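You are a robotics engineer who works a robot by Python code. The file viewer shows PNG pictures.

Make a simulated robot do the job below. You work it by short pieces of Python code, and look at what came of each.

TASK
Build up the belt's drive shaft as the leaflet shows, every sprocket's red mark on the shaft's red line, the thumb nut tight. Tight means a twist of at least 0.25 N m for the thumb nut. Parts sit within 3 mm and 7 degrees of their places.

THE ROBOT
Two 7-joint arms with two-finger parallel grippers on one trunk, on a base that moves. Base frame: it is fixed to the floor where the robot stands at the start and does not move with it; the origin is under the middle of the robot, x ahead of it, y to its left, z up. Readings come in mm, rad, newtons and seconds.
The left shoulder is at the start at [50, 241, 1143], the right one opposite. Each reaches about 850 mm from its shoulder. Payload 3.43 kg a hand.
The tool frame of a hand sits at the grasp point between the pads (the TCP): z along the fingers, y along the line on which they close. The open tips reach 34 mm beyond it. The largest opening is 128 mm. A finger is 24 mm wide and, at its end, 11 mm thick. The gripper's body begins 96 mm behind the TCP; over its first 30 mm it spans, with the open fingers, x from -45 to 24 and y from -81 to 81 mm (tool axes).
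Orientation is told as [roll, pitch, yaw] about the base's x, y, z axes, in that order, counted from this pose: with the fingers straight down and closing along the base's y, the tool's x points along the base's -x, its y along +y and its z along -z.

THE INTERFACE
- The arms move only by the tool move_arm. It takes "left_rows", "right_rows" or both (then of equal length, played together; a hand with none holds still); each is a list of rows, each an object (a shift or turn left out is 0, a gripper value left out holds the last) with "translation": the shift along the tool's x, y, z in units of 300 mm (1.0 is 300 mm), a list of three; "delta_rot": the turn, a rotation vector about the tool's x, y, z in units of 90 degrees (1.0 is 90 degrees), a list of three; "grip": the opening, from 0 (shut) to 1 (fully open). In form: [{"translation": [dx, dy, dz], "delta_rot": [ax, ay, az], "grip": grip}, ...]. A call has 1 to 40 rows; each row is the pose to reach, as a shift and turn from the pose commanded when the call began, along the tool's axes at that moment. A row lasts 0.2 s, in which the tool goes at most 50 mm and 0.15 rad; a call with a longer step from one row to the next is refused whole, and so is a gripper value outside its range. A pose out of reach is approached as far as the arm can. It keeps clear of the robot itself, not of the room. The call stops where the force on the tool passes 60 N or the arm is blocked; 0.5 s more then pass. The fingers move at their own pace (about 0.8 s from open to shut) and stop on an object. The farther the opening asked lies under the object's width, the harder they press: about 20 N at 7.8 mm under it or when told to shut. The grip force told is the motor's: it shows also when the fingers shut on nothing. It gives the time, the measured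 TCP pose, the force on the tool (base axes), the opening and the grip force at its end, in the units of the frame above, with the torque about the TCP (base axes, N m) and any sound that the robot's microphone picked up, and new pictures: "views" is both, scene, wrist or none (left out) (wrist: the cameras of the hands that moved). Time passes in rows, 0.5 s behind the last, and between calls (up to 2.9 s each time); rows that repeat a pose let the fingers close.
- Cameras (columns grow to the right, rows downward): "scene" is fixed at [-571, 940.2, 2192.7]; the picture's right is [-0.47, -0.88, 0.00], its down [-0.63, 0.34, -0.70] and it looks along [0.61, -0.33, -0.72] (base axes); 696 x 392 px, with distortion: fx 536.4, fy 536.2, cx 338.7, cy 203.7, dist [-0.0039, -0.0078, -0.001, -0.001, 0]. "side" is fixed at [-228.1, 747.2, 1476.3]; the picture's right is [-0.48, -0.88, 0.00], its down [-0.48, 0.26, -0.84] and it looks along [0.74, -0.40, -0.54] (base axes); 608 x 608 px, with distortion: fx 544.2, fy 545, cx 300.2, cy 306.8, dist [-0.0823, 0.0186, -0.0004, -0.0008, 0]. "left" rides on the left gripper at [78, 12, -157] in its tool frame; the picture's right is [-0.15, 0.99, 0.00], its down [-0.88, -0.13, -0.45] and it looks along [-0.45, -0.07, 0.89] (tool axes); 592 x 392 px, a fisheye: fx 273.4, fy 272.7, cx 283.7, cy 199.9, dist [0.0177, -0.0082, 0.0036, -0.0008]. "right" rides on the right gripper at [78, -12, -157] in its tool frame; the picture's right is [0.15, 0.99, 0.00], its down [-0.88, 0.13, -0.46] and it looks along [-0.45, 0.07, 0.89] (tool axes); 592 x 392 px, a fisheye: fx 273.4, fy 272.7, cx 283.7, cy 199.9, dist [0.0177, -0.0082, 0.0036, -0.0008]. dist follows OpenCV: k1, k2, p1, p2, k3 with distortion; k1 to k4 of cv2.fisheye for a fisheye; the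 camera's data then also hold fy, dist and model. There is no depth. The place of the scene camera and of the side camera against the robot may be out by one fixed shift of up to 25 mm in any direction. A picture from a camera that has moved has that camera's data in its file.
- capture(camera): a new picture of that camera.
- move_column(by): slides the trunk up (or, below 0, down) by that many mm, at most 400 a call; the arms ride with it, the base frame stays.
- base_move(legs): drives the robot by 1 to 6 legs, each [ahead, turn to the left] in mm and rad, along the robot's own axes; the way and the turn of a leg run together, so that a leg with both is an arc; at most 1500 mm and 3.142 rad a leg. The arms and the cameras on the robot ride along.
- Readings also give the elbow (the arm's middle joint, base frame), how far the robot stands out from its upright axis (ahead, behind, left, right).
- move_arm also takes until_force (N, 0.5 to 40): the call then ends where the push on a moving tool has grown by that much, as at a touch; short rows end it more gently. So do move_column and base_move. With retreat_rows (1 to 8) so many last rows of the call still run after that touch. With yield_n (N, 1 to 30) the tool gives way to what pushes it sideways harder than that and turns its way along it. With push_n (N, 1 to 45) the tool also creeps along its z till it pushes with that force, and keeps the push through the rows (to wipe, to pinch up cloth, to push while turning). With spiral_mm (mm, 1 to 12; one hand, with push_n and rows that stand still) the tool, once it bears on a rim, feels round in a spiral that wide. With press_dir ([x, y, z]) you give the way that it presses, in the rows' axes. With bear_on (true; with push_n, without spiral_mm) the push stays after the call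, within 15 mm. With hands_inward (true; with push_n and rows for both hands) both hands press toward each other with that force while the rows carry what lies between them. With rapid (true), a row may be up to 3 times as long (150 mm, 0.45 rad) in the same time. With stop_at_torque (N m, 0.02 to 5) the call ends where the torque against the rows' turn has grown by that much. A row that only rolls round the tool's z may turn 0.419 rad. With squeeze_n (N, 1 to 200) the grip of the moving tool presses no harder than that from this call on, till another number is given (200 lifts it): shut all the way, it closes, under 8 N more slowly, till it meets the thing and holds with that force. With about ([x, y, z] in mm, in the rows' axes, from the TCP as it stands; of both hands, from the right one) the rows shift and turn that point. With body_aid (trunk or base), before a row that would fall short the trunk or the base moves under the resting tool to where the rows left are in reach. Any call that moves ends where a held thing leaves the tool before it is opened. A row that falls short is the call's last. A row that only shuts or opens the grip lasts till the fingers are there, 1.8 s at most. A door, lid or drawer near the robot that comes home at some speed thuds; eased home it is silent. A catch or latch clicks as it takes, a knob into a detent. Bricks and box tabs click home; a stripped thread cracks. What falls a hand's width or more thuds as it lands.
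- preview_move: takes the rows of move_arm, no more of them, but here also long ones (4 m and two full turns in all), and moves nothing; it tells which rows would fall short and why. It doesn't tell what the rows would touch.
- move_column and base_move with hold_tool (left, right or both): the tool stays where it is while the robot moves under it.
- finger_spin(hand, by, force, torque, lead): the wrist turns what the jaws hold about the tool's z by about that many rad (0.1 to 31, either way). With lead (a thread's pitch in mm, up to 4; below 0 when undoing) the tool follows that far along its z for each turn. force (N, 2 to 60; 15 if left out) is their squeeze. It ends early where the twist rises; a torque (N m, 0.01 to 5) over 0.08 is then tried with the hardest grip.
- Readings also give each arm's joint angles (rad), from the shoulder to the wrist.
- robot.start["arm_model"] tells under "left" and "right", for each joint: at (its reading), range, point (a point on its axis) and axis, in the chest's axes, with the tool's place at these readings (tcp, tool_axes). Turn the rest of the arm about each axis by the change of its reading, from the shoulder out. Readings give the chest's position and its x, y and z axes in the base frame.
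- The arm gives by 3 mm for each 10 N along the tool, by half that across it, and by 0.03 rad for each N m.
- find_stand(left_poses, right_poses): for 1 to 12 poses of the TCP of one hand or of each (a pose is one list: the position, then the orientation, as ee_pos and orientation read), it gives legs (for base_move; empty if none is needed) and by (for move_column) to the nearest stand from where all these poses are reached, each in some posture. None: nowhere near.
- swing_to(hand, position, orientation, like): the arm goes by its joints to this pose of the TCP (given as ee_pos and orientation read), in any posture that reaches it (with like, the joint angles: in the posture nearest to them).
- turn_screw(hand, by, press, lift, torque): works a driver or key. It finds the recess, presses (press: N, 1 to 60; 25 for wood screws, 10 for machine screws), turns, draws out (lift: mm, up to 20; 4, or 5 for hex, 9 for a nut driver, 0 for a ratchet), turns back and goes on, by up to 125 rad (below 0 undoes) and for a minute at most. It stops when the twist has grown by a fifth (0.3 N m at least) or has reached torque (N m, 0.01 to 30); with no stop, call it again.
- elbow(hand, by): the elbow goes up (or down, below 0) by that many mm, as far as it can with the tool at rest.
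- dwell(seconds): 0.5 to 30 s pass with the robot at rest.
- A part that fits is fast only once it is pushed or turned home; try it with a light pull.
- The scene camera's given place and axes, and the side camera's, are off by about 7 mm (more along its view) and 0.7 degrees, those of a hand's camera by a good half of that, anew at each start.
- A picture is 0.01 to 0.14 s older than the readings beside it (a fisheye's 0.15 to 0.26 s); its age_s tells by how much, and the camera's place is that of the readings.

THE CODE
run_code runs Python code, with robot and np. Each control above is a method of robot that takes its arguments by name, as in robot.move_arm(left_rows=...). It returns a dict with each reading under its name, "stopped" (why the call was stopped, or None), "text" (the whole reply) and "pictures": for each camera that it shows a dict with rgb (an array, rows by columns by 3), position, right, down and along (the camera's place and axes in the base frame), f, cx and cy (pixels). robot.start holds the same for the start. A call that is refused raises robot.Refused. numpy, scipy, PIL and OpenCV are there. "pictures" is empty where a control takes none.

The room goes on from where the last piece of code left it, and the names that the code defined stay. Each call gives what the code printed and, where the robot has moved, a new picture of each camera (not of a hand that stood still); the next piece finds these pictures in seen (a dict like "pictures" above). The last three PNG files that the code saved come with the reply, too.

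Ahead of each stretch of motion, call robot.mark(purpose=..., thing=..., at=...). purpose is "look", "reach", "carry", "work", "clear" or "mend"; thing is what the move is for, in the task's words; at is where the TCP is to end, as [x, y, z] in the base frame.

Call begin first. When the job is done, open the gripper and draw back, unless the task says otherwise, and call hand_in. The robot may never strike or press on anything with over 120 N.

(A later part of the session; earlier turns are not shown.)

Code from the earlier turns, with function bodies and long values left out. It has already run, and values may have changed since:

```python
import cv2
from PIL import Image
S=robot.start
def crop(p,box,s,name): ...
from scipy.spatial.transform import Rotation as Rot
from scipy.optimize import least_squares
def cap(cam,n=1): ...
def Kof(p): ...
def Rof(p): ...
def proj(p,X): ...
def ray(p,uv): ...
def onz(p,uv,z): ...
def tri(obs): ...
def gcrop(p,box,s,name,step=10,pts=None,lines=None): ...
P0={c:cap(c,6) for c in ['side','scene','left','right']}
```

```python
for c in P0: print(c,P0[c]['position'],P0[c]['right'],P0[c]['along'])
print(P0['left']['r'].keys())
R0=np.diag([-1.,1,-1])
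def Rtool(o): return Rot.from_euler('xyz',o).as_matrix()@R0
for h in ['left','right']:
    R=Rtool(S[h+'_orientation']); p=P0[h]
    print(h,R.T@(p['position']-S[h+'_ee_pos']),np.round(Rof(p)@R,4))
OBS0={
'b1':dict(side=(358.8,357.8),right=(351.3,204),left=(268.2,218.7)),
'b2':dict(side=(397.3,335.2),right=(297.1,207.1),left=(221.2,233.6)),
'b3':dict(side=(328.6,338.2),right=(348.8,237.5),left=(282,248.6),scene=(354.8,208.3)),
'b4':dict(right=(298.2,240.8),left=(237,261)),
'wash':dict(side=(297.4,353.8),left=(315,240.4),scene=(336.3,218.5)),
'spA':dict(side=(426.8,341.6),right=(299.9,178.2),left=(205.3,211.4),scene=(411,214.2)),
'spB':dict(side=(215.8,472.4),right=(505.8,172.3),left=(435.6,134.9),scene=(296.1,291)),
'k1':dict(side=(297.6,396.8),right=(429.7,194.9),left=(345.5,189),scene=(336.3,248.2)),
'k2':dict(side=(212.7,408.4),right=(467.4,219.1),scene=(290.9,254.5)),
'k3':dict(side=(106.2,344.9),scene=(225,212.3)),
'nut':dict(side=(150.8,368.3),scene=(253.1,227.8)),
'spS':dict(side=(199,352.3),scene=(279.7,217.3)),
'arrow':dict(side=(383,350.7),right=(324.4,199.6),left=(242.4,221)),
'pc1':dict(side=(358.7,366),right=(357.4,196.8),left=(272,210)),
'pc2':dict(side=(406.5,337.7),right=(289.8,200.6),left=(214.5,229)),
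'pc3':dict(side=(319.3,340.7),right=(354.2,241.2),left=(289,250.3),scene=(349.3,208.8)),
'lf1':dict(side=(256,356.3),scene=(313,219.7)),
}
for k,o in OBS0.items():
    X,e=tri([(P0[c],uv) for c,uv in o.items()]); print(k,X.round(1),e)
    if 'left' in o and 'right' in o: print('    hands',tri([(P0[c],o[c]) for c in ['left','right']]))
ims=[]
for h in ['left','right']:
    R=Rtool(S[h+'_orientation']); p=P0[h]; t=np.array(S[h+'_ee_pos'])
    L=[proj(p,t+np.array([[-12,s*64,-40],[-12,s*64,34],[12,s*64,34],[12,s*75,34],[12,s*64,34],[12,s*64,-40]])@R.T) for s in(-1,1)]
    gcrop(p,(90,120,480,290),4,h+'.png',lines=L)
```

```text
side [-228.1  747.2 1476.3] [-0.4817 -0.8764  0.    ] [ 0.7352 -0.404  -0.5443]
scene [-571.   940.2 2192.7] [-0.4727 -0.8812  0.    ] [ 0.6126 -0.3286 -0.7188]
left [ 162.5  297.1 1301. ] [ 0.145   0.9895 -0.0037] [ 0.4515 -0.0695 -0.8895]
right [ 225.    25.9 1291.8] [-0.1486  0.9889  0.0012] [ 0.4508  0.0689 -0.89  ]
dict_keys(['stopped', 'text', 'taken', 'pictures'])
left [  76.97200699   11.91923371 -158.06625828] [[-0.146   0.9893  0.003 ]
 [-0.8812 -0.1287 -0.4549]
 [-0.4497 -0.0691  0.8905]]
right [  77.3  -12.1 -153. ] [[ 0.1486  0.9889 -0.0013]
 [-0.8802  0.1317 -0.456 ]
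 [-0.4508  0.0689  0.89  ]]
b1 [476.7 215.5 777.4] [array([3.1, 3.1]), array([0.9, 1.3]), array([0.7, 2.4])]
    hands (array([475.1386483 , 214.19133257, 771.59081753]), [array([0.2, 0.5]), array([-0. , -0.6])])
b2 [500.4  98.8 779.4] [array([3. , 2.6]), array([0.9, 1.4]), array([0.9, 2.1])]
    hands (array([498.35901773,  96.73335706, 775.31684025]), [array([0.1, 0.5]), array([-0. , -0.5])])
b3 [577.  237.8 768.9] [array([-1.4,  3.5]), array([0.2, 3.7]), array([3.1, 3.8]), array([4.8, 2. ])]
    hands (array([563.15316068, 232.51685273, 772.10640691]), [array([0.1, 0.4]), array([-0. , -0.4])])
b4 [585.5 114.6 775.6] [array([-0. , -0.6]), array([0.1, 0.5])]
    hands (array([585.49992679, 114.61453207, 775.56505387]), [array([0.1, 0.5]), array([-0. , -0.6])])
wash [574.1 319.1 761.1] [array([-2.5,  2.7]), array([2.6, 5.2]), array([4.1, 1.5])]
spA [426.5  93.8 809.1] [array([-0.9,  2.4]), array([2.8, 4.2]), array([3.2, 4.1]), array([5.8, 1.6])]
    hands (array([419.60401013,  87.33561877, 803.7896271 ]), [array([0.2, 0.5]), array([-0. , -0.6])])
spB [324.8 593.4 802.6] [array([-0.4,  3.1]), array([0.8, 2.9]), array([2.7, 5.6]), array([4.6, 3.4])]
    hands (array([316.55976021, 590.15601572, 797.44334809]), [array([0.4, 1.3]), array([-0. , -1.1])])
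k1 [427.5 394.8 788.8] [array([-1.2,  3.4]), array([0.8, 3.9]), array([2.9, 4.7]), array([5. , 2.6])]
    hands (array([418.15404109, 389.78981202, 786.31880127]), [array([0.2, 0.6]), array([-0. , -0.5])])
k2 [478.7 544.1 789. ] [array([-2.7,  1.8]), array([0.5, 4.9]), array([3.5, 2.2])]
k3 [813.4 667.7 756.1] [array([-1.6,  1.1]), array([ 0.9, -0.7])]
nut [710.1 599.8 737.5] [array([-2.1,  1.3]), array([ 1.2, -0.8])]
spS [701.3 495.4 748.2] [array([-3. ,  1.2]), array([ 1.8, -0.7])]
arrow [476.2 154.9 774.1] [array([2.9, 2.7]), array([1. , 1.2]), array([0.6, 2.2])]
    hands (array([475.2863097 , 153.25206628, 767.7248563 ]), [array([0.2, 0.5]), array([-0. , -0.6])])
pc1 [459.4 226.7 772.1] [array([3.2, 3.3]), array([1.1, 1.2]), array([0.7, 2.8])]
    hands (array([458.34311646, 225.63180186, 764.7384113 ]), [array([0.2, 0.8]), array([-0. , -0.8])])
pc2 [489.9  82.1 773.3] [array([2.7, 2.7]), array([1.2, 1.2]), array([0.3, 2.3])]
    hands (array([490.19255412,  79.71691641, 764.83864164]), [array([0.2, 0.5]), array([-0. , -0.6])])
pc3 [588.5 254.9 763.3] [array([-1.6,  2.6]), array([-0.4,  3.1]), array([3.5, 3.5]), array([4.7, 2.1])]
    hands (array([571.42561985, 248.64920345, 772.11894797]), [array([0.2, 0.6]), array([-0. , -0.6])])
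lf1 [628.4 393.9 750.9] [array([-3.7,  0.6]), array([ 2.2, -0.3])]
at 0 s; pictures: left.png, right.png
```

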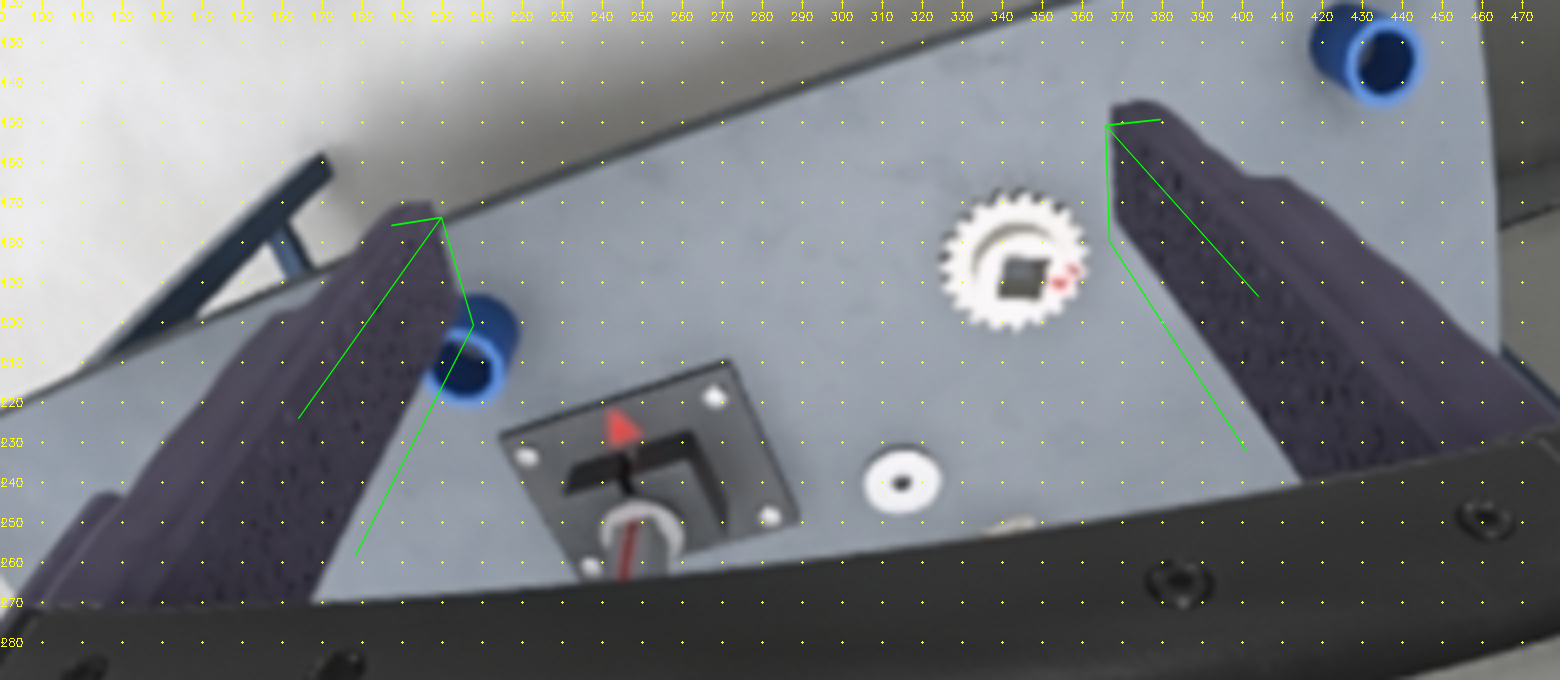

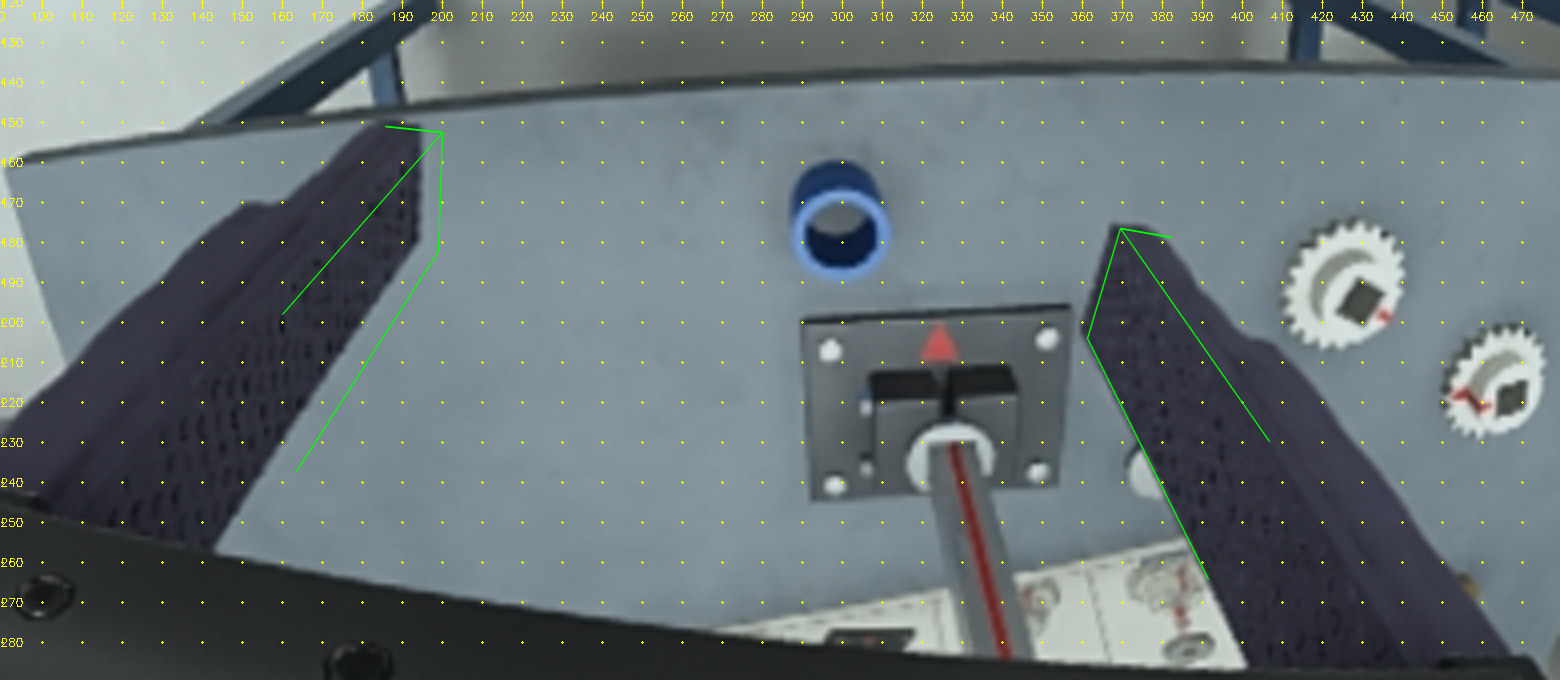

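```python
def adj(p,d,Rt=None):
    q=dict(p); Rc=Rof(p)
    Rn=Rot.from_rotvec(d[3:6]).as_matrix()@Rc
    q['position']=p['position']+Rc.T@d[:3]; q['right'],q['down'],q['along']=Rn
    return q
CAMT={'left':np.array([78,12,-157.]),'right':np.array([78,-12,-157.])}
FING={'left':[(197.5,170),(204,197.5),(367.3,145.8),(368,174.5)],'right':[(194.5,150.5),(194,179.5),(367.3,175.3),(359.6,202)]}
names=list(OBS0); cams=['left','right','side','scene']
X0=np.array([tri([(P0[c],uv) for c,uv in OBS0[k].items()])[0] for k in names])
def unpack(x):
    C={c:adj(P0[c],x[6*i:6*i+6]) for i,c in enumerate(cams)}
    for c in ['side','scene']: C[c]['position']=C[c]['position']+x[24:27]
    return C,dict(zip(names,x[29:].reshape(-1,3)))
def res(x):
    C,X=unpack(x); r=[]
    for k in names:
        for c,uv in OBS0[k].items(): r+=list((proj(C[c],X[k])[0]-uv)/0.3)
    for i,c in enumerate(cams):
        s=(2.5,.0045) if i<2 else (4.5,.008)
        r+=list(x[6*i:6*i+3]/s[0])+list(x[6*i+3:6*i+6]/s[1])
    r+=list(x[24:27]/12)+[x[27]/1.,x[28]/1.]
    for h in ['left','right']:
        R=Rtool(S[h+'_orientation']); t=P0[h]['position']-R@CAMT[h]
        F=np.array([[a*12,s*(64+x[27]),34+x[28]] for s in(-1,1) for a in (1,-1)])
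        r+=list(((proj(C[h],t+F@R.T)-FING[h])/0.6).ravel())
    for g in (['b1','b2','b3','b4'],['k1','k2','k3'],['arrow','pc1','pc2','pc3']):
        z=np.array([X[k][2] for k in g]); r+=list((z-z.mean())/.2)
    return np.array(r)
sol=least_squares(res,np.r_[np.zeros(29),X0.ravel()],x_scale='jac')
C0,X=unpack(sol.x); print(sol.cost,len(sol.fun)-len(sol.x)); print(sol.x[:24].reshape(4,6).round(4),sol.x[24:29])
for k in names: print(k,X[k].round(1))
cen=np.mean([X[k] for k in ['b1','b2','b3','b4']],0); print(cen)
v=X['b1']-X['b2']+X['b3']-X['b4']; print(np.degrees(np.arctan2(v[1],v[0])),np.linalg.norm(v)/2)
v=X['b3']-X['b1']+X['b4']-X['b2']; print(np.degrees(np.arctan2(v[1],v[0])),np.linalg.norm(v)/2)
for z in range(790,1020,10): print(z,proj(C0['side'],[*cen[:2],z]).round(1),proj(C0['scene'],[*cen[:2],z]).round(1),proj(C0['right'],[*cen[:2],z]).round(1))
```

```text
31.787162112499484 78
[[ 3.2280e-01  5.1977e+00  3.2030e-01 -2.1000e-03 -2.3000e-03 -2.1000e-03]
 [ 1.0469e+00  3.7350e-01  1.5755e+00  1.1000e-03 -7.7000e-03 -0.0000e+00]
 [ 1.5097e+00  6.9300e-01  4.2077e+00 -5.1000e-03  4.0000e-04 -5.3000e-03]
 [-2.0950e-01  1.3894e+00 -2.6060e+00 -2.0000e-04 -1.0400e-02  2.9000e-03]] [ -2.42828117  -9.44125989 -13.96711187   1.89819823   0.03936764]
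b1 [471.6 216.6 783.2]
b2 [496.  101.2 783.2]
b3 [558.2 234.8 783.2]
b4 [581.9 118.8 783.2]
wash [550.2 314.8 777.6]
spA [417.4  91.5 813.1]
spB [315.  583.1 811.9]
k1 [415.1 388.1 799.1]
k2 [461.  532.2 799.1]
k3 [742.3 656.3 799.1]
nut [639.7 593.7 786.2]
spS [640.  493.1 788.1]
arrow [472.3 156.4 777.7]
pc1 [454.9 227.6 777.6]
pc2 [485.3  84.7 777.6]
pc3 [569.2 251.5 777.6]
lf1 [582.8 392.3 778.7]
[526.90930868 167.86369553 783.20936183]
101.74606793659895 118.15567641418981
11.768834587135622 88.0893552594889
790 [[363.6 334.2]] [[375.5 206.1]] [[324.6 224.8]]
800 [[363.8 330.3]] [[375.7 204.2]] [[325.2 227.3]]
810 [[364.1 326.4]] [[375.9 202.2]] [[325.9 229.8]]
820 [[364.4 322.4]] [[376.  200.3]] [[326.5 232.4]]
830 [[364.7 318.4]] [[376.2 198.3]] [[327.2 235.1]]
840 [[365.  314.4]] [[376.4 196.3]] [[327.9 237.9]]
850 [[365.3 310.3]] [[376.5 194.3]] [[328.6 240.8]]
860 [[365.6 306.2]] [[376.7 192.3]] [[329.3 243.7]]
870 [[365.9 302.1]] [[376.9 190.2]] [[330.1 246.7]]
880 [[366.2 297.9]] [[377.  188.2]] [[330.9 249.9]]
890 [[366.5 293.7]] [[377.2 186.1]] [[331.6 253.1]]
900 [[366.8 289.4]] [[377.4 184. ]] [[332.5 256.4]]
910 [[367.1 285.1]] [[377.6 181.9]] [[333.3 259.8]]
920 [[367.4 280.7]] [[377.8 179.8]] [[334.2 263.4]]
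930 [[367.7 276.3]] [[377.9 177.7]] [[335. 267.]]
940 [[368.  271.9]] [[378.1 175.5]] [[335.9 270.7]]
950 [[368.3 267.4]] [[378.3 173.3]] [[336.9 274.6]]
960 [[368.6 262.9]] [[378.5 171.1]] [[337.8 278.6]]
970 [[368.9 258.3]] [[378.7 168.9]] [[338.8 282.7]]
980 [[369.3 253.7]] [[378.9 166.7]] [[339.8 286.9]]
990 [[369.6 249. ]] [[379.1 164.5]] [[340.8 291.3]]
1000 [[369.9 244.3]] [[379.3 162.2]] [[341.8 295.8]]
1010 [[370.2 239.6]] [[379.4 159.9]] [[342.9 300.5]]
at 0 s; pictures: none, as the robot has not moved
```

```python
from scipy.ndimage import map_coordinates, gaussian_filter1d
def circ(c,r,z=None,a0=0,a1=360,n=49):
    a=np.radians(np.linspace(a0,a1,n)); return np.c_[c[0]+r*np.cos(a),c[1]+r*np.sin(a),np.full(n,c[2] if z is None else z)]
def sq(c,w,ang,z=None):
    a=np.radians(ang+45+90*np.arange(5)); r=w/2**.5; return np.c_[c[0]+r*np.cos(a),c[1]+r*np.sin(a),np.full(5,c[2] if z is None else z)]
def rect(p,c,z,half=40,s=8,grid=5,lines=None,ang=0):
    # top view: right=+x(ang), up=+y
    n=int(2*half*s); g=(np.arange(n)-n/2)/s
    U,V=np.meshgrid(g,-g); ca,sa=np.cos(np.radians(ang)),np.sin(np.radians(ang))
    W=np.c_[(c[0]+ca*U-sa*V).ravel(),(c[1]+sa*U+ca*V).ravel(),np.full(n*n,z)]
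    uv=proj(p,W).reshape(n,n,2).astype(np.float32)
    o=cv2.remap(p['rgb'],uv[...,0],uv[...,1],cv2.INTER_CUBIC).copy()
    if grid:
        for a in np.arange(-(half//grid)*grid,half,grid):
            for b in np.arange(-(half//grid)*grid,half,grid):
                cv2.circle(o,(int(n/2+a*s),int(n/2+b*s)),2 if (a==0 and b==0) else 1,(255,0,255) if (a==0 or b==0) else (255,200,0),-1)
    if lines is not None:
        for L in lines:
            d=np.array(L)[:,:2]-np.array(c[:2]); u=d@[ca,sa]; v=d@[-sa,ca]
            cv2.polylines(o,[np.round(np.c_[n/2+u*s,n/2-v*s]*16).astype(np.int32)],False,(0,255,0),1,cv2.LINE_AA,4)
    return o
def tile(ims,cols,name):
    h=max(i.shape[0] for i in ims); w=max(i.shape[1] for i in ims); rows=-(-len(ims)//cols)
    o=np.zeros((rows*h,cols*w,3),np.uint8)
    for k,i in enumerate(ims): o[k//cols*h:k//cols*h+i.shape[0],k%cols*w:k%cols*w+i.shape[1]]=i
    Image.fromarray(o).save(name)
tile([rect(C0['side'],X[k],X[k][2],40,5) for k in ['k1','k2','k3','spA','spB','spS','wash','nut']]+[rect(C0['left'],X[k],X[k][2],40,5) for k in ['k1','spB','wash']]+[rect(C0['right'],X[k],X[k][2],40,5) for k in ['spA']],4,'a.png')
def vrect(p,c,half=40,s=5,grid=5,zh=None,ang=None):
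    d=np.array(c[:2])-p['position'][:2]; d/=np.linalg.norm(d); e=np.array([d[1],-d[0]])
    if ang is not None: e=np.array([np.cos(np.radians(ang)),np.sin(np.radians(ang))])
    zh=zh or half; n=int(2*half*s); m=int(2*zh*s)
    U,V=np.meshgrid((np.arange(n)-n/2)/s,-(np.arange(m)-m/2)/s)
    W=np.c_[(c[0]+e[0]*U).ravel(),(c[1]+e[1]*U).ravel(),(c[2]+V).ravel()]
    uv=proj(p,W).reshape(m,n,2).astype(np.float32)
    o=cv2.remap(p['rgb'],uv[...,0],uv[...,1],cv2.INTER_CUBIC).copy()
    if grid:
      for a in np.arange(-(half//grid)*grid,half,grid):
        for b in np.arange(-(zh//grid)*grid,zh,grid):
            cv2.circle(o,(int(n/2+a*s),int(m/2+b*s)),1,(255,0,255) if (a==0 or b==0) else (255,200,0),-1)
    return o
ims=[]
zt=772
for k,cy in dict(k1=[(32.5,0,10),(20,10,27)],k2=[(32.5,0,10),(20,10,27)],k3=[(32.5,0,10),(20,10,27)],spA=[(20,0,41)],spB=[(20,0,40)],spS=[(20,0,16)],wash=[(20,0,5.5)],nut=[(17,0,14)]).items():
    p=C0['side']; u,v=proj(p,X[k])[0]
    L=[proj(p,circ(X[k],r,zt+z)) for r,a,b in cy for z in (a,b)]
    ims.append(gcrop(p,(u-26,v-16,u+26,v+36),7,None,0,lines=L))
tile(ims,4,'b.png')
tile([vrect(C0[c],[cen[0],cen[1],920],50,4,10,150) for c in ['side','scene','right']],3,'c.png')
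```

```text
at 0 s; pictures: a.png, b.png, c.png
```

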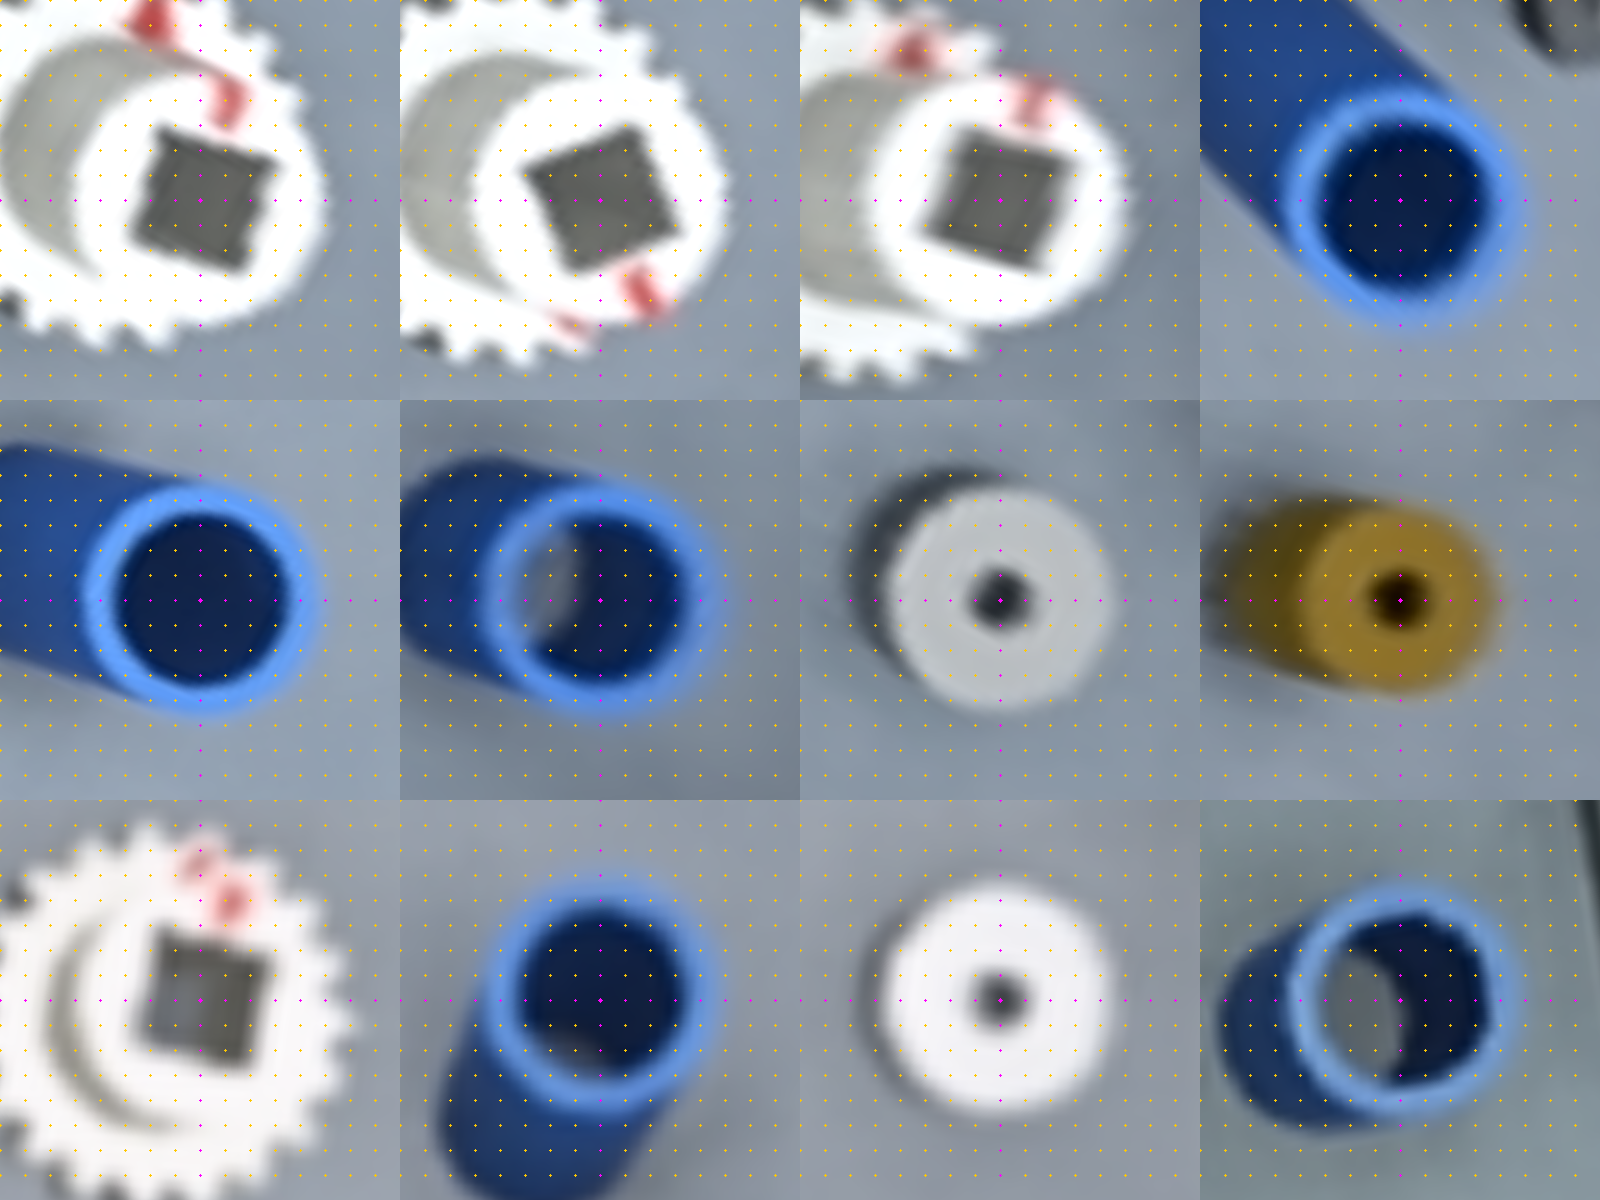

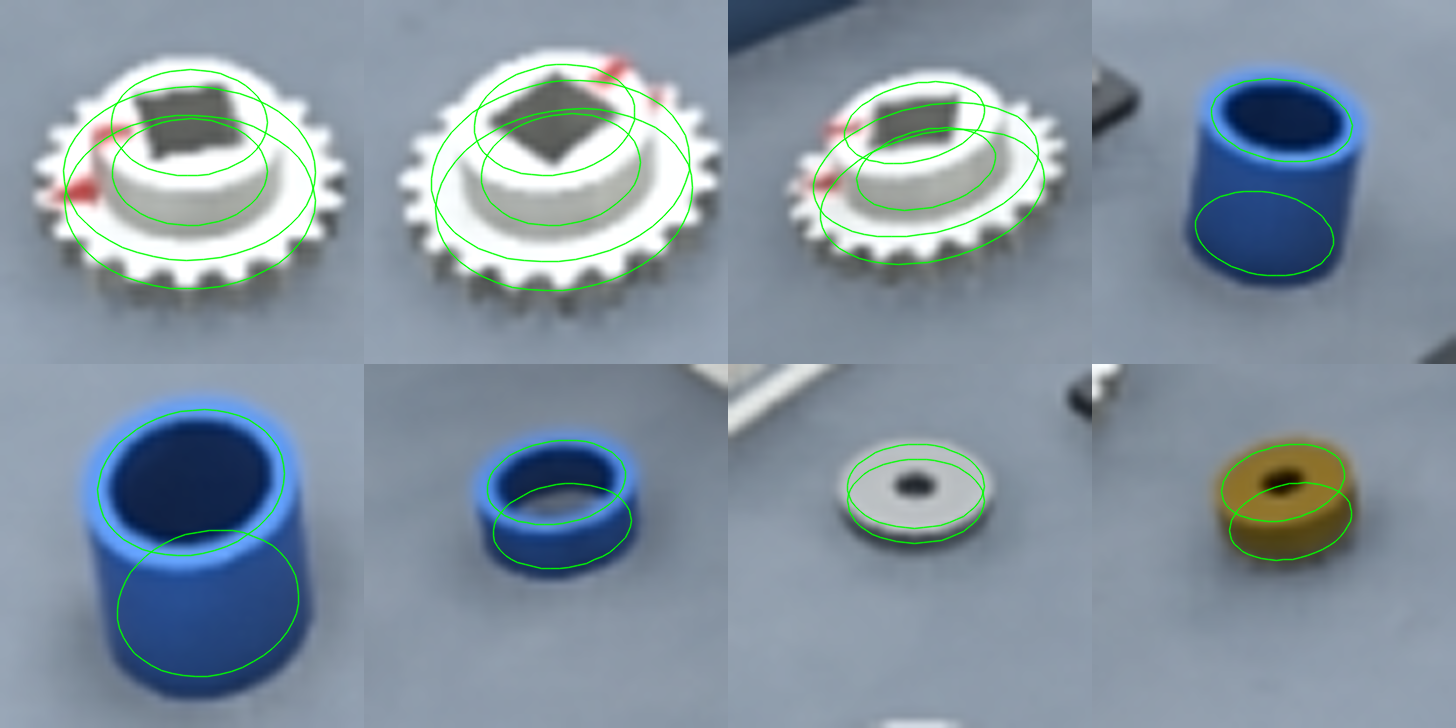

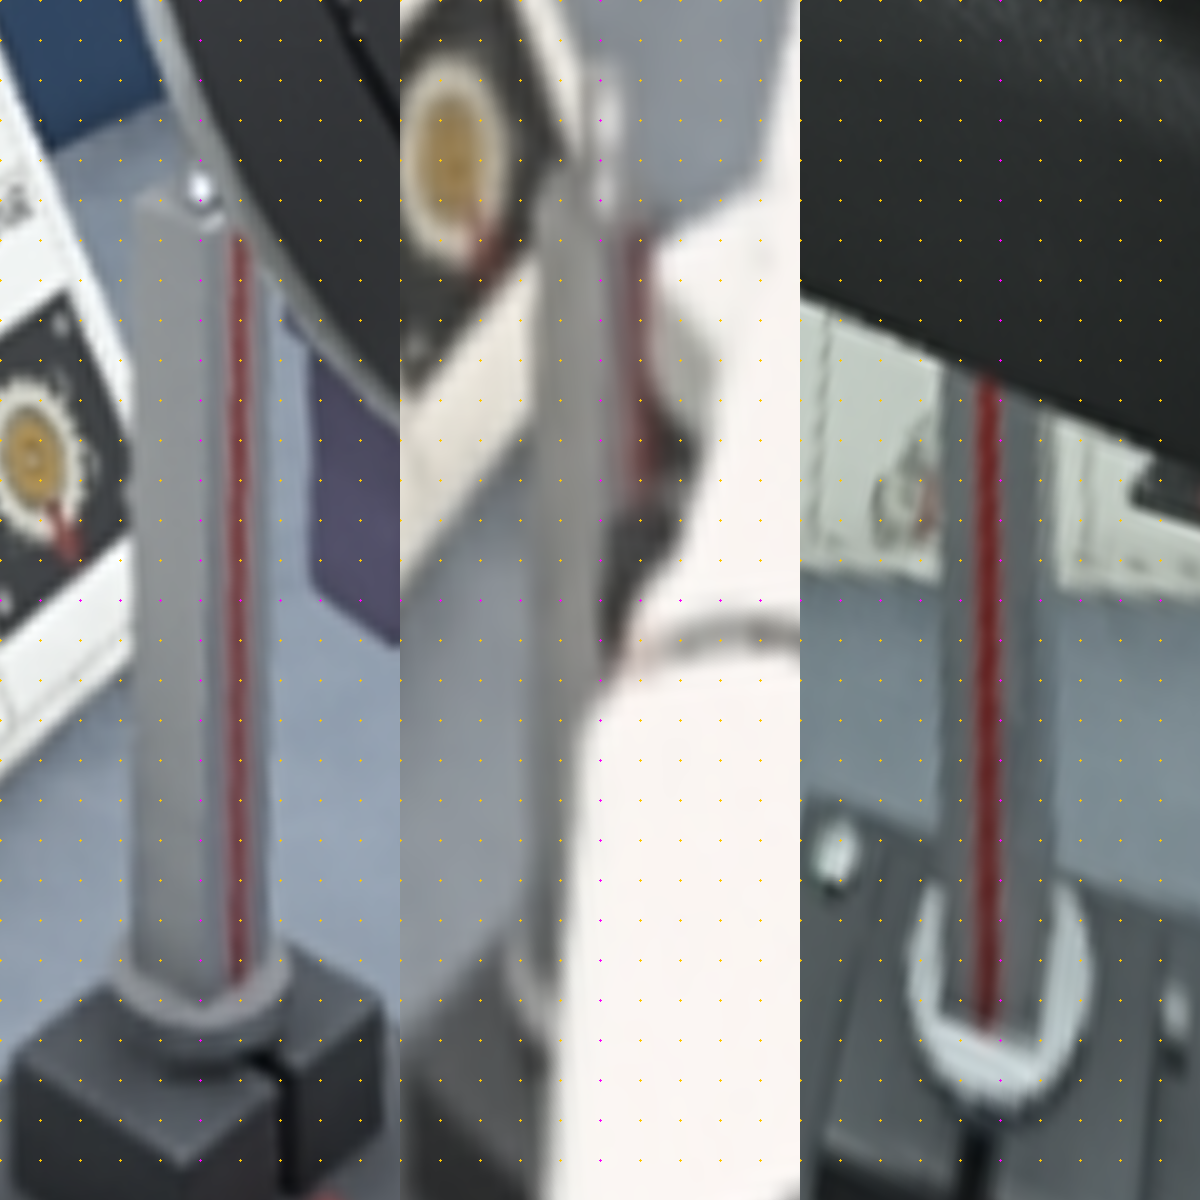

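```python
print('table',onz(C0['side'],[(190,555),(41,351),(518,328)],770).round(),onz(C0['scene'],[(286,329),(184,212),(398,102)],770).round(),onz(C0['right'],[(92,160)],770).round())
for a,b in [((196,221),(278,146)),((326.5,168),(356.5,92.5)),((196,323.5),(275,194.7)),((256,356.3),(313,219.7))]:
    print('leaf',tri([(C0['side'],a),(C0['scene'],b)]))
print('pallet bench',onz(C0['scene'],[(247,357),(138,225)],770).round(),onz(C0['left'],[(511,70)],770).round())
print('base',tri([(C0['right'],(320,62)),(C0['left'],(230,84))]),tri([(C0['right'],(235,50)),(C0['left'],(155,100))]))
print('leg feet',onz(C0['side'],[(483,486),(128,562)],0).round())
AM=S['arm_model']
def fk(h,q,full=False):
    m=AM[h]; R=np.eye(3); t=np.zeros(3); pts=[]
    for i in range(7):
        p=np.array(m['point'][i]); a=np.array(m['axis'][i]); a=a/np.linalg.norm(a)
        pts.append(R@p+t)
        Ri=Rot.from_rotvec(a*(q[i]-m['at'][i])).as_matrix(); t=t+R@(p-Ri@p); R=R@Ri
    P=R@np.array(m['tcp'])+t; Rt=R@np.array(m['tool_axes']).T
    return (P,Rt,np.array(pts)) if full else (P,Rt)
def RH(psi,tilt,flip=False):
    R=Rot.from_euler('z',psi,degrees=True).as_matrix()@Rot.from_euler('y',-tilt,degrees=True).as_matrix()@R0
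    return R@np.diag([-1.,-1,1]) if flip else R
def eul(R): return Rot.from_matrix(R@R0.T).as_euler('xyz')
print(RH(0,40))
P,Rt,pts=fk('left',AM['left']['at'],True); print(np.linalg.norm(np.diff(pts,axis=0),axis=1),np.linalg.norm(pts[3]-pts[1]),np.linalg.norm(pts[5]-pts[3]))
print(fk('left',np.zeros(7),True))
def pose(p,R): return [float(v) for v in list(p)+list(eul(R))]
for nm,ps in dict(k3v=[pose([742,656,820],RH(-90,0))],k3t=[pose([725,650,810],RH(20,40))],nut=[pose([640,594,806],RH(0,0))],
   allv=[pose([742,656,820],RH(-90,0)),pose([640,594,806],RH(0,0)),pose([527,168,1100],RH(0,0)),pose([315,583,820],RH(0,0)),pose([417,91,820],RH(0,0))]).items():
    print(nm,robot.find_stand(left_poses=ps)['text'])
```

```text
table [[ 230.  660.  770.]
 [ 831.  782.  770.]
 [ 398. -164.  770.]] [[ 233.  656.  770.]
 [ 840.  780.  770.]
 [1050. -269.  770.]] [[ 452. -389.  770.]]
leaf (array([ 721.98990671,  443.17435284, 1033.16459172]), [array([-0.4,  0.1]), array([ 0.2, -0.1])])
leaf (array([ 868.73008261,   58.74424663, 1032.86368126]), [array([-0.4, -0. ]), array([0.3, 0. ])])
leaf (array([769.47790035, 455.40542329, 768.67876649]), [array([-0.1,  0. ]), array([ 0.1, -0. ])])
leaf (array([582.69531972, 392.01671113, 778.75124733]), [array([ 0.3, -0.1]), array([-0.2,  0. ])])
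pallet bench [[203. 793. 770.]
 [855. 940. 770.]] [[175. 834. 770.]]
base (array([181.47390372, 132.74880534, 470.17201498]), [array([-0. , -0.6]), array([0.2, 0.5])]) (array([ 178.30732568, -113.24090883,  481.53170621]), [array([-0.1, -1.8]), array([0.7, 1.5])])
leg feet [[ 506. -356.    0.]
 [ 806.  744.    0.]]
[[-0.76604444  0.          0.64278761]
 [ 0.          1.          0.        ]
 [-0.64278761  0.         -0.76604444]]
[ 64.4         92.92303267 217.92232561  98.0249458  204.04433342
  55.00009091] 310.5706199884336 300.6698521634652
(array([  50.08949606,  241.17677953, -845.92908476]), array([[-1.00000168e+00,  8.21327264e-05, -5.11343626e-05],
       [ 8.36695633e-05,  1.00000271e+00, -1.44522870e-04],
       [ 4.84022674e-05, -1.43087198e-04, -1.00000184e+00]]), array([[  50.        ,  176.8       ,    0.        ],
       [  50.        ,  241.2       ,    0.        ],
       [  50.01552538,  241.19887856,  -92.92303136],
       [  70.03648862,  241.23365773, -309.92372219],
       [  50.02531514,  241.15336087, -405.88432082],
       [  50.03542689,  241.16262785, -609.92865378],
       [  50.06163848,  241.19530061, -664.92872873]]))
k3v legs: [[0.0, 1.374], [382.4, 0.0], [0.0, -2.421]]
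by: 0.0
k3t legs: [[0.0, 0.785], [212.1, 0.0], [0.0, -0.785]]
by: 0.0
nut legs: [[0.0, 0.785], [212.1, 0.0], [0.0, -0.785]]
by: -100.0
allv legs: [[0.0, 0.785], [212.1, 0.0], [0.0, -1.047]]
by: 0.0
at 0 s; pictures: scene, side
```

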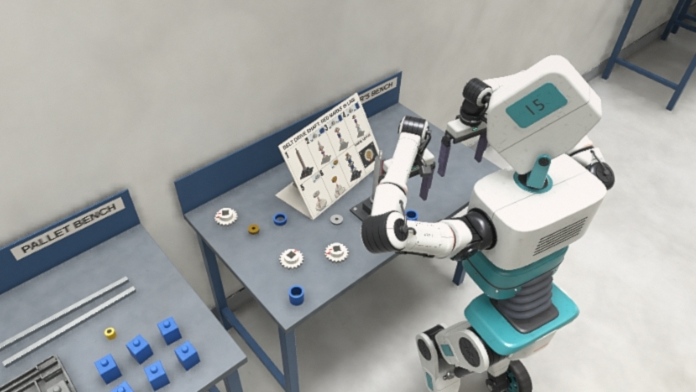

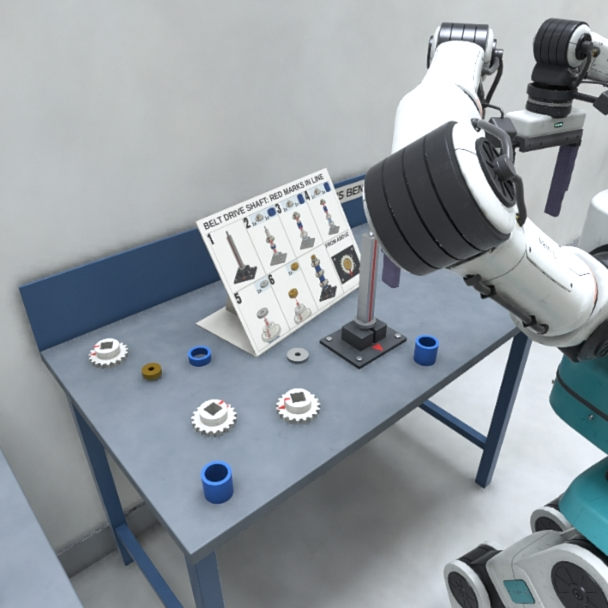

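```python
def RP(psi,tilt,spin): return RH(psi,tilt)@Rot.from_euler('z',spin,degrees=True).as_matrix()
CMD={h:np.r_[S[h+'_ee_pos'],0,0,0.] for h in ['left','right']}
GR={'left':128.,'right':128.}
LAST=dict(S)
def dense(W,blend):
    W=[np.array(w,float) for w in W]; out=[W[0]]
    for i in range(1,len(W)-1):
        la=np.linalg.norm((W[i]-W[i-1])[:3]); lb=np.linalg.norm((W[i+1]-W[i])[:3])
        bl=blend[i-1] if np.ndim(blend) else blend
        a=W[i]+(W[i-1]-W[i])*min(.5 if i>1 else .9,bl/max(la,1e-6)); b=W[i]+(W[i+1]-W[i])*min(.5 if i<len(W)-2 else .9,bl/max(lb,1e-6))
        s=out[-1]; out+=[s+(a-s)*t for t in np.linspace(0,1,40)[1:]]
        out+=[(1-t)**2*a+2*t*(1-t)*W[i]+t*t*b for t in np.linspace(0,1,30)[1:]]
    s=out[-1]; out+=[s+(W[-1]-s)*t for t in np.linspace(0,1,40)[1:]]
    return np.array(out)
def plan(h,W,grip=None,step=42,rot=.135,blend=40,n=None,start=None,ease=True,gspan=(0,.8)):
    c0=CMD[h] if start is None else np.array(start,float)
    D=dense([c0]+list(W),blend); Rs=Rot.from_matrix([RP(*d[3:]) for d in D])
    cost=np.maximum(np.linalg.norm(np.diff(D[:,:3],axis=0),axis=1)/step,(Rs[:-1].inv()*Rs[1:]).magnitude()/rot)+1e-9
    s=np.r_[0,np.cumsum(cost)]
    m=1
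    def prof(m): return np.minimum(1,np.minimum((np.arange(m)+1)/2.5,(m-np.arange(m))/2.5)) if ease else np.ones(m)
    while prof(m).sum()<s[-1]-1e-5: m+=1
    m=max(m,n or 0); u=np.cumsum(prof(m)); u=u/u[-1]*s[-1]
    Q=np.array([np.interp(u,s,D[:,j]) for j in range(6)]).T
    Rc=RP(*c0[3:]); rows=[]
    for i,q in enumerate(Q):
        r=dict(translation=[float(v) for v in Rc.T@(q[:3]-c0[:3])/300],delta_rot=[float(v) for v in Rot.from_matrix(Rc.T@RP(*q[3:])).as_rotvec()/(np.pi/2)])
        if grip is not None:
            t=np.clip(((i+1)/m-gspan[0])/(gspan[1]-gspan[0]),0,1); r['grip']=float((GR[h]+(grip-GR[h])*t)/128)
        rows.append(r)
    return rows,Q
def show(r,h):
    R=Rtool(r[h+'_orientation'])
    print(h,'t',r['time'],'pos',np.round(r[h+'_ee_pos'],1),'err',np.round(np.array(r[h+'_ee_pos'])-CMD[h][:3],1),'roterr deg',np.degrees(Rot.from_matrix(R@RP(*CMD[h][3:]).T).as_rotvec()).round(2))
    print('   F',r[h+'_force'],'T',r[h+'_wrist_torque'],'grip',r[h+'_grip_width'],r[h+'_finger_force'],'q',r[h+'_joint angles'],'elbow',r[h+'_elbow'],'chest',r['chest position'],'stopped',r['stopped'])
    ex={k:v for k,v in r.items() if k not in S}
    if ex: print('   ',ex)
def go(h,W,grip=None,kw=None,hold=0,**k):
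    rows,Q=plan(h,W,grip,**k); rows=rows+[rows[-1]]*hold
    r=robot.move_arm(**{h+'_rows':rows},**(kw or {}))
    CMD[h]=Q[-1].copy()
    if grip is not None: GR[h]=grip
    LAST.update(r); print(len(rows),'rows'); show(r,h); return r
def prev(h,W,**k):
    rows,Q=plan(h,W,step=110,rot=.33,ease=False,**k)
    print(len(rows),robot.preview_move(**{h+'_rows':rows})['text'])
W1=[[490,450,1010,0,45,-180]]
prev('left',W1+[[624,493,880,0,45,-180],[624,493,804,0,45,-180],[600,480,950,0,45,-180],[517,180,1110,-51,45,-180],[517,180,860,-51,45,-180]],blend=1)
prev('left',W1+[[451,520,812,50,45,-180],[451,520,900,50,45,-180],[300,583,825,10,45,-180]],blend=1)
rows,Q=plan('left',W1,72); print(len(rows),rows[-1]); print(robot.preview_move(left_rows=rows))
gcrop(P0['side'],(470,0,608,230),5,'a.png')
```

```text
20 every row is in reach
16 left hand would fall short: row 11, 12, 13, 14, 15, 16 (row 11: joint 7 at its end (1 is at the shoulder); short by 29.0 mm and 2.723 rad; another posture of the arm reaches the last pose; with body_aid the robot looks for a place from which the rows are in reach)
26 {'translation': [-0.834, 0.5496666666666666, 0.4436666666666664], 'delta_rot': [0.7653668647301797, -4.6865204053262986e-17, -1.8477590650225735], 'grip': 0.5625}
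{'stopped': None, 'text': 'every row is in reach', 'every row is in reach': '', 'pictures': {}}
at 0 s; pictures: scene, side, a.png
```

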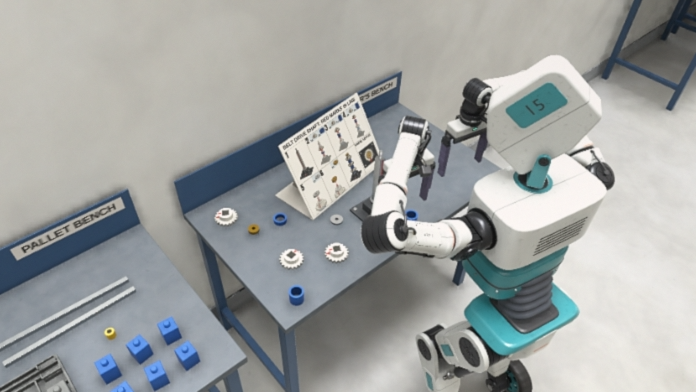

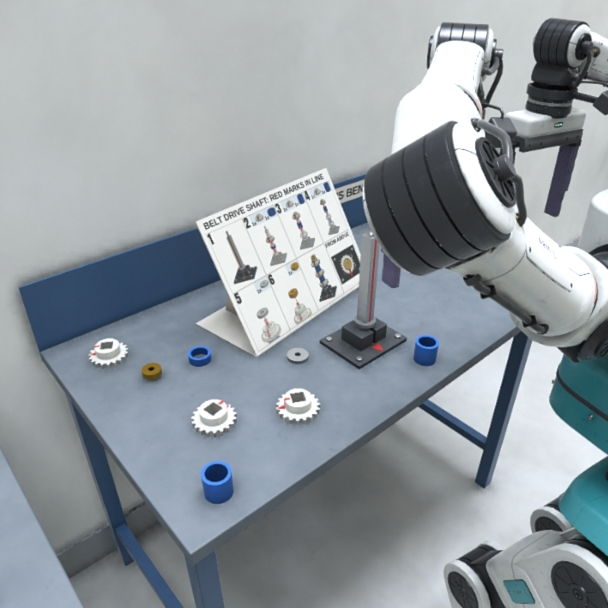

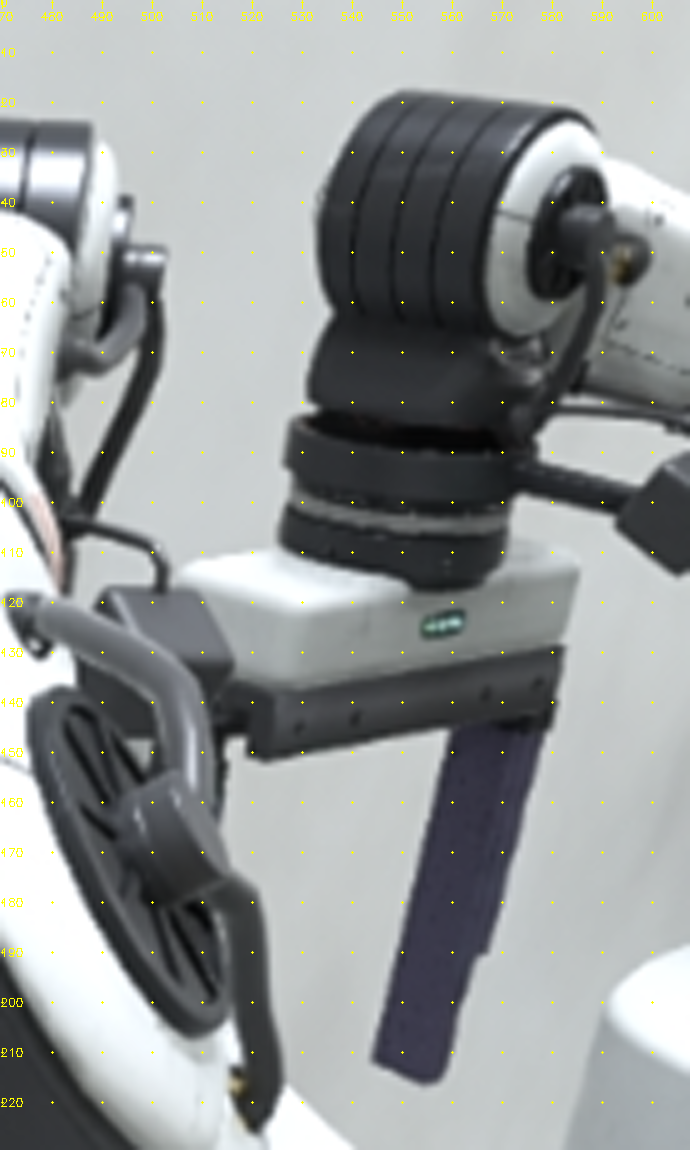

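```python
_plan=plan
def plan(h,W,grip=None,**k):
    rows,Q=_plan(h,W,grip,**k); pv=np.zeros(3)
    for r in rows:
        v=np.array(r['delta_rot']); n=np.linalg.norm(v)
        if n>1e-6:
            w=v/n*(n-4)
            if np.linalg.norm(w-pv)<np.linalg.norm(v-pv): v=w
        r['delta_rot']=[float(a) for a in v]; pv=v
    return rows,Q
prev('left',W1+[[451,520,812,50,45,-180],[451,520,900,50,45,-180],[517,180,1110,-51,45,-180],[300,583,825,10,45,-180]],blend=1)
def ik(h,pp,q0,chest=(0.5,-.7,1143),hd=0):
    Rb=Rot.from_euler('z',hd,degrees=True).as_matrix()
    P=Rb.T@(np.array(pp[:3])-chest); R=Rb.T@RP(*pp[3:]); q=np.array(q0,float)
    def e(q):
        a,b=fk(h,q); return np.r_[(P-a)/300,Rot.from_matrix(R@b.T).as_rotvec()]
    for it in range(8):
        e0=e(q); J=np.array([(e0-e(q+1e-5*np.eye(7)[i]))/1e-5 for i in range(7)]).T
        q=q+J.T@np.linalg.solve(J@J.T+1e-4*np.eye(6),e0)
        if np.linalg.norm(e0)<1e-3: break
    return q
def sim(h,W,q0=None,start=None,chest=(0.5,-.7,1143),hd=0):
    q=np.array(LAST[h+'_joint angles'] if q0 is None else q0); c=CMD[h] if start is None else np.array(start,float)
    Rb=Rot.from_euler('z',hd,degrees=True).as_matrix()
    for w in W:
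        w=np.array(w,float)
        for t in np.linspace(0,1,15)[1:]: q=ik(h,c+(w-c)*t,q,chest,hd)
        c=w; print(w,q.round(2),(Rb@fk(h,q,True)[2][3]+chest).round())
sim('left',W1+[[624,493,804,0,45,-180],[517,180,1110,-51,45,-180],[517,180,860,-51,45,-180],[451,520,812,50,45,-180],[517,180,1110,-51,45,-180],[300,583,825,10,45,-180]])
```

```text
24 every row is in reach
[ 490.  450. 1010.    0.   45. -180.] [ 0.15  2.04 -0.35  2.07 -1.71  0.5   0.66] [  49.  520. 1277.]
[ 624.  493.  804.    0.   45. -180.] [-1.33  2.17  0.52  1.31 -2.11  0.06  1.05] [ 232.  491. 1170.]
[ 517.  180. 1110.  -51.   45. -180.] [-0.28  2.99 -0.11  1.88 -2.25 -0.74  1.47] [ 155.  289. 1431.]
[ 517.  180.  860.  -51.   45. -180.] [-1.03  2.4   0.39  1.91 -2.08 -0.07  0.68] [ 259.  445. 1248.]
[ 451.  520.  812.   50.   45. -180.] [-1.61  1.78  1.05  1.98 -2.68  1.21  1.94] [ 130.  540. 1130.]
[ 517.  180. 1110.  -51.   45. -180.] [-1.13  2.05  1.47  1.88 -1.22  1.   -0.1 ] [ 196.  507. 1208.]
[ 300.  583.  825.   10.   45. -180.] [-1.3   0.81  0.97  2.02 -1.87  0.52 -0.07] [-141.  476. 1079.]
at 0 s; pictures: scene, side
```

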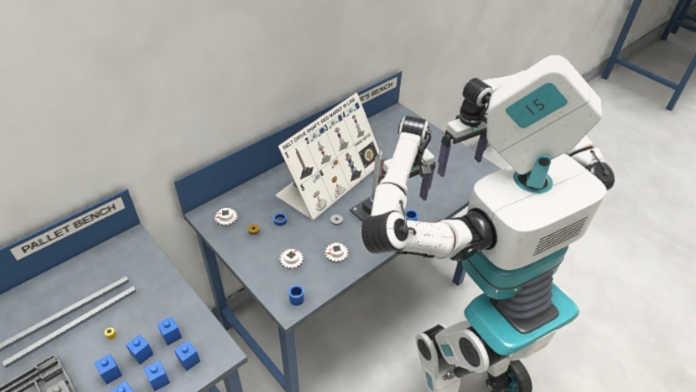

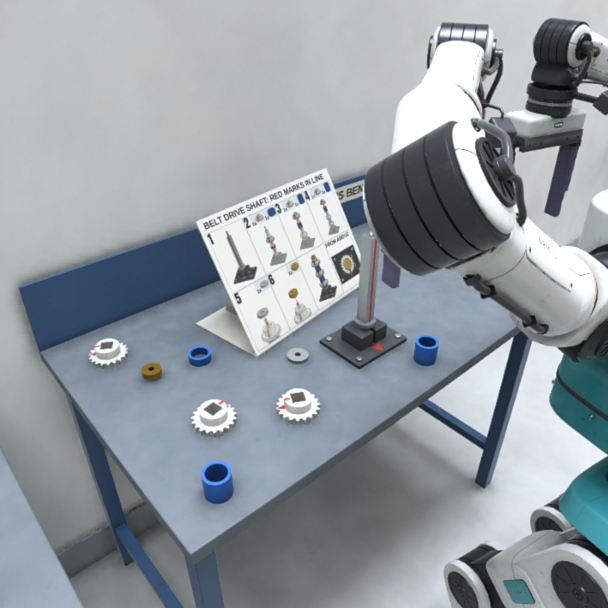

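```python
robot.mark(purpose='reach',thing='short spacer',at=[624,493,804])
r=go('left',W1,72)
V={}
def snap(name,h='left',n=4,others=()):
    p=cap(h,n); p['ee']=np.array(LAST[h+'_ee_pos']); p['R']=Rtool(LAST[h+'_orientation']); p['cmd']=CMD[h].copy(); p['grip']=LAST[h+'_grip_width']; p['h']=h; p['q']=LAST[h+'_joint angles']
    V[name]=p
    print(name,'cam in tool',(p['R'].T@(p['position']-p['ee'])).round(2))
    for o in others: V[name+'_'+o]=cap(o,n)
    return p
p=snap('v1',others=['side','scene'])
gcrop(p,(0,0,592,392),2.6,'a.png',50)
```

```text
26 rows
left t 5.7 pos [ 491.   449.1 1010.2] err [ 1.  -0.9  0.2] roterr deg [-0.04  0.02 -0.06]
   F [-0.7, 0.6, -0.4] T [-0.04, 0.01, 0.0] grip 72.2 0.0 q [0.134, 2.054, -0.347, 2.07, -1.703, 0.478, 0.663] elbow [49.4, 520.2, 1280.5] chest [0.5, -0.8, 1143.3] stopped None
    {"left joints allow a turn about the tool's z of": [5.061, -2.443]}
v1 cam in tool [  77.79   11.28 -157.35]
at 6 s; pictures: scene, left, side, a.png
```

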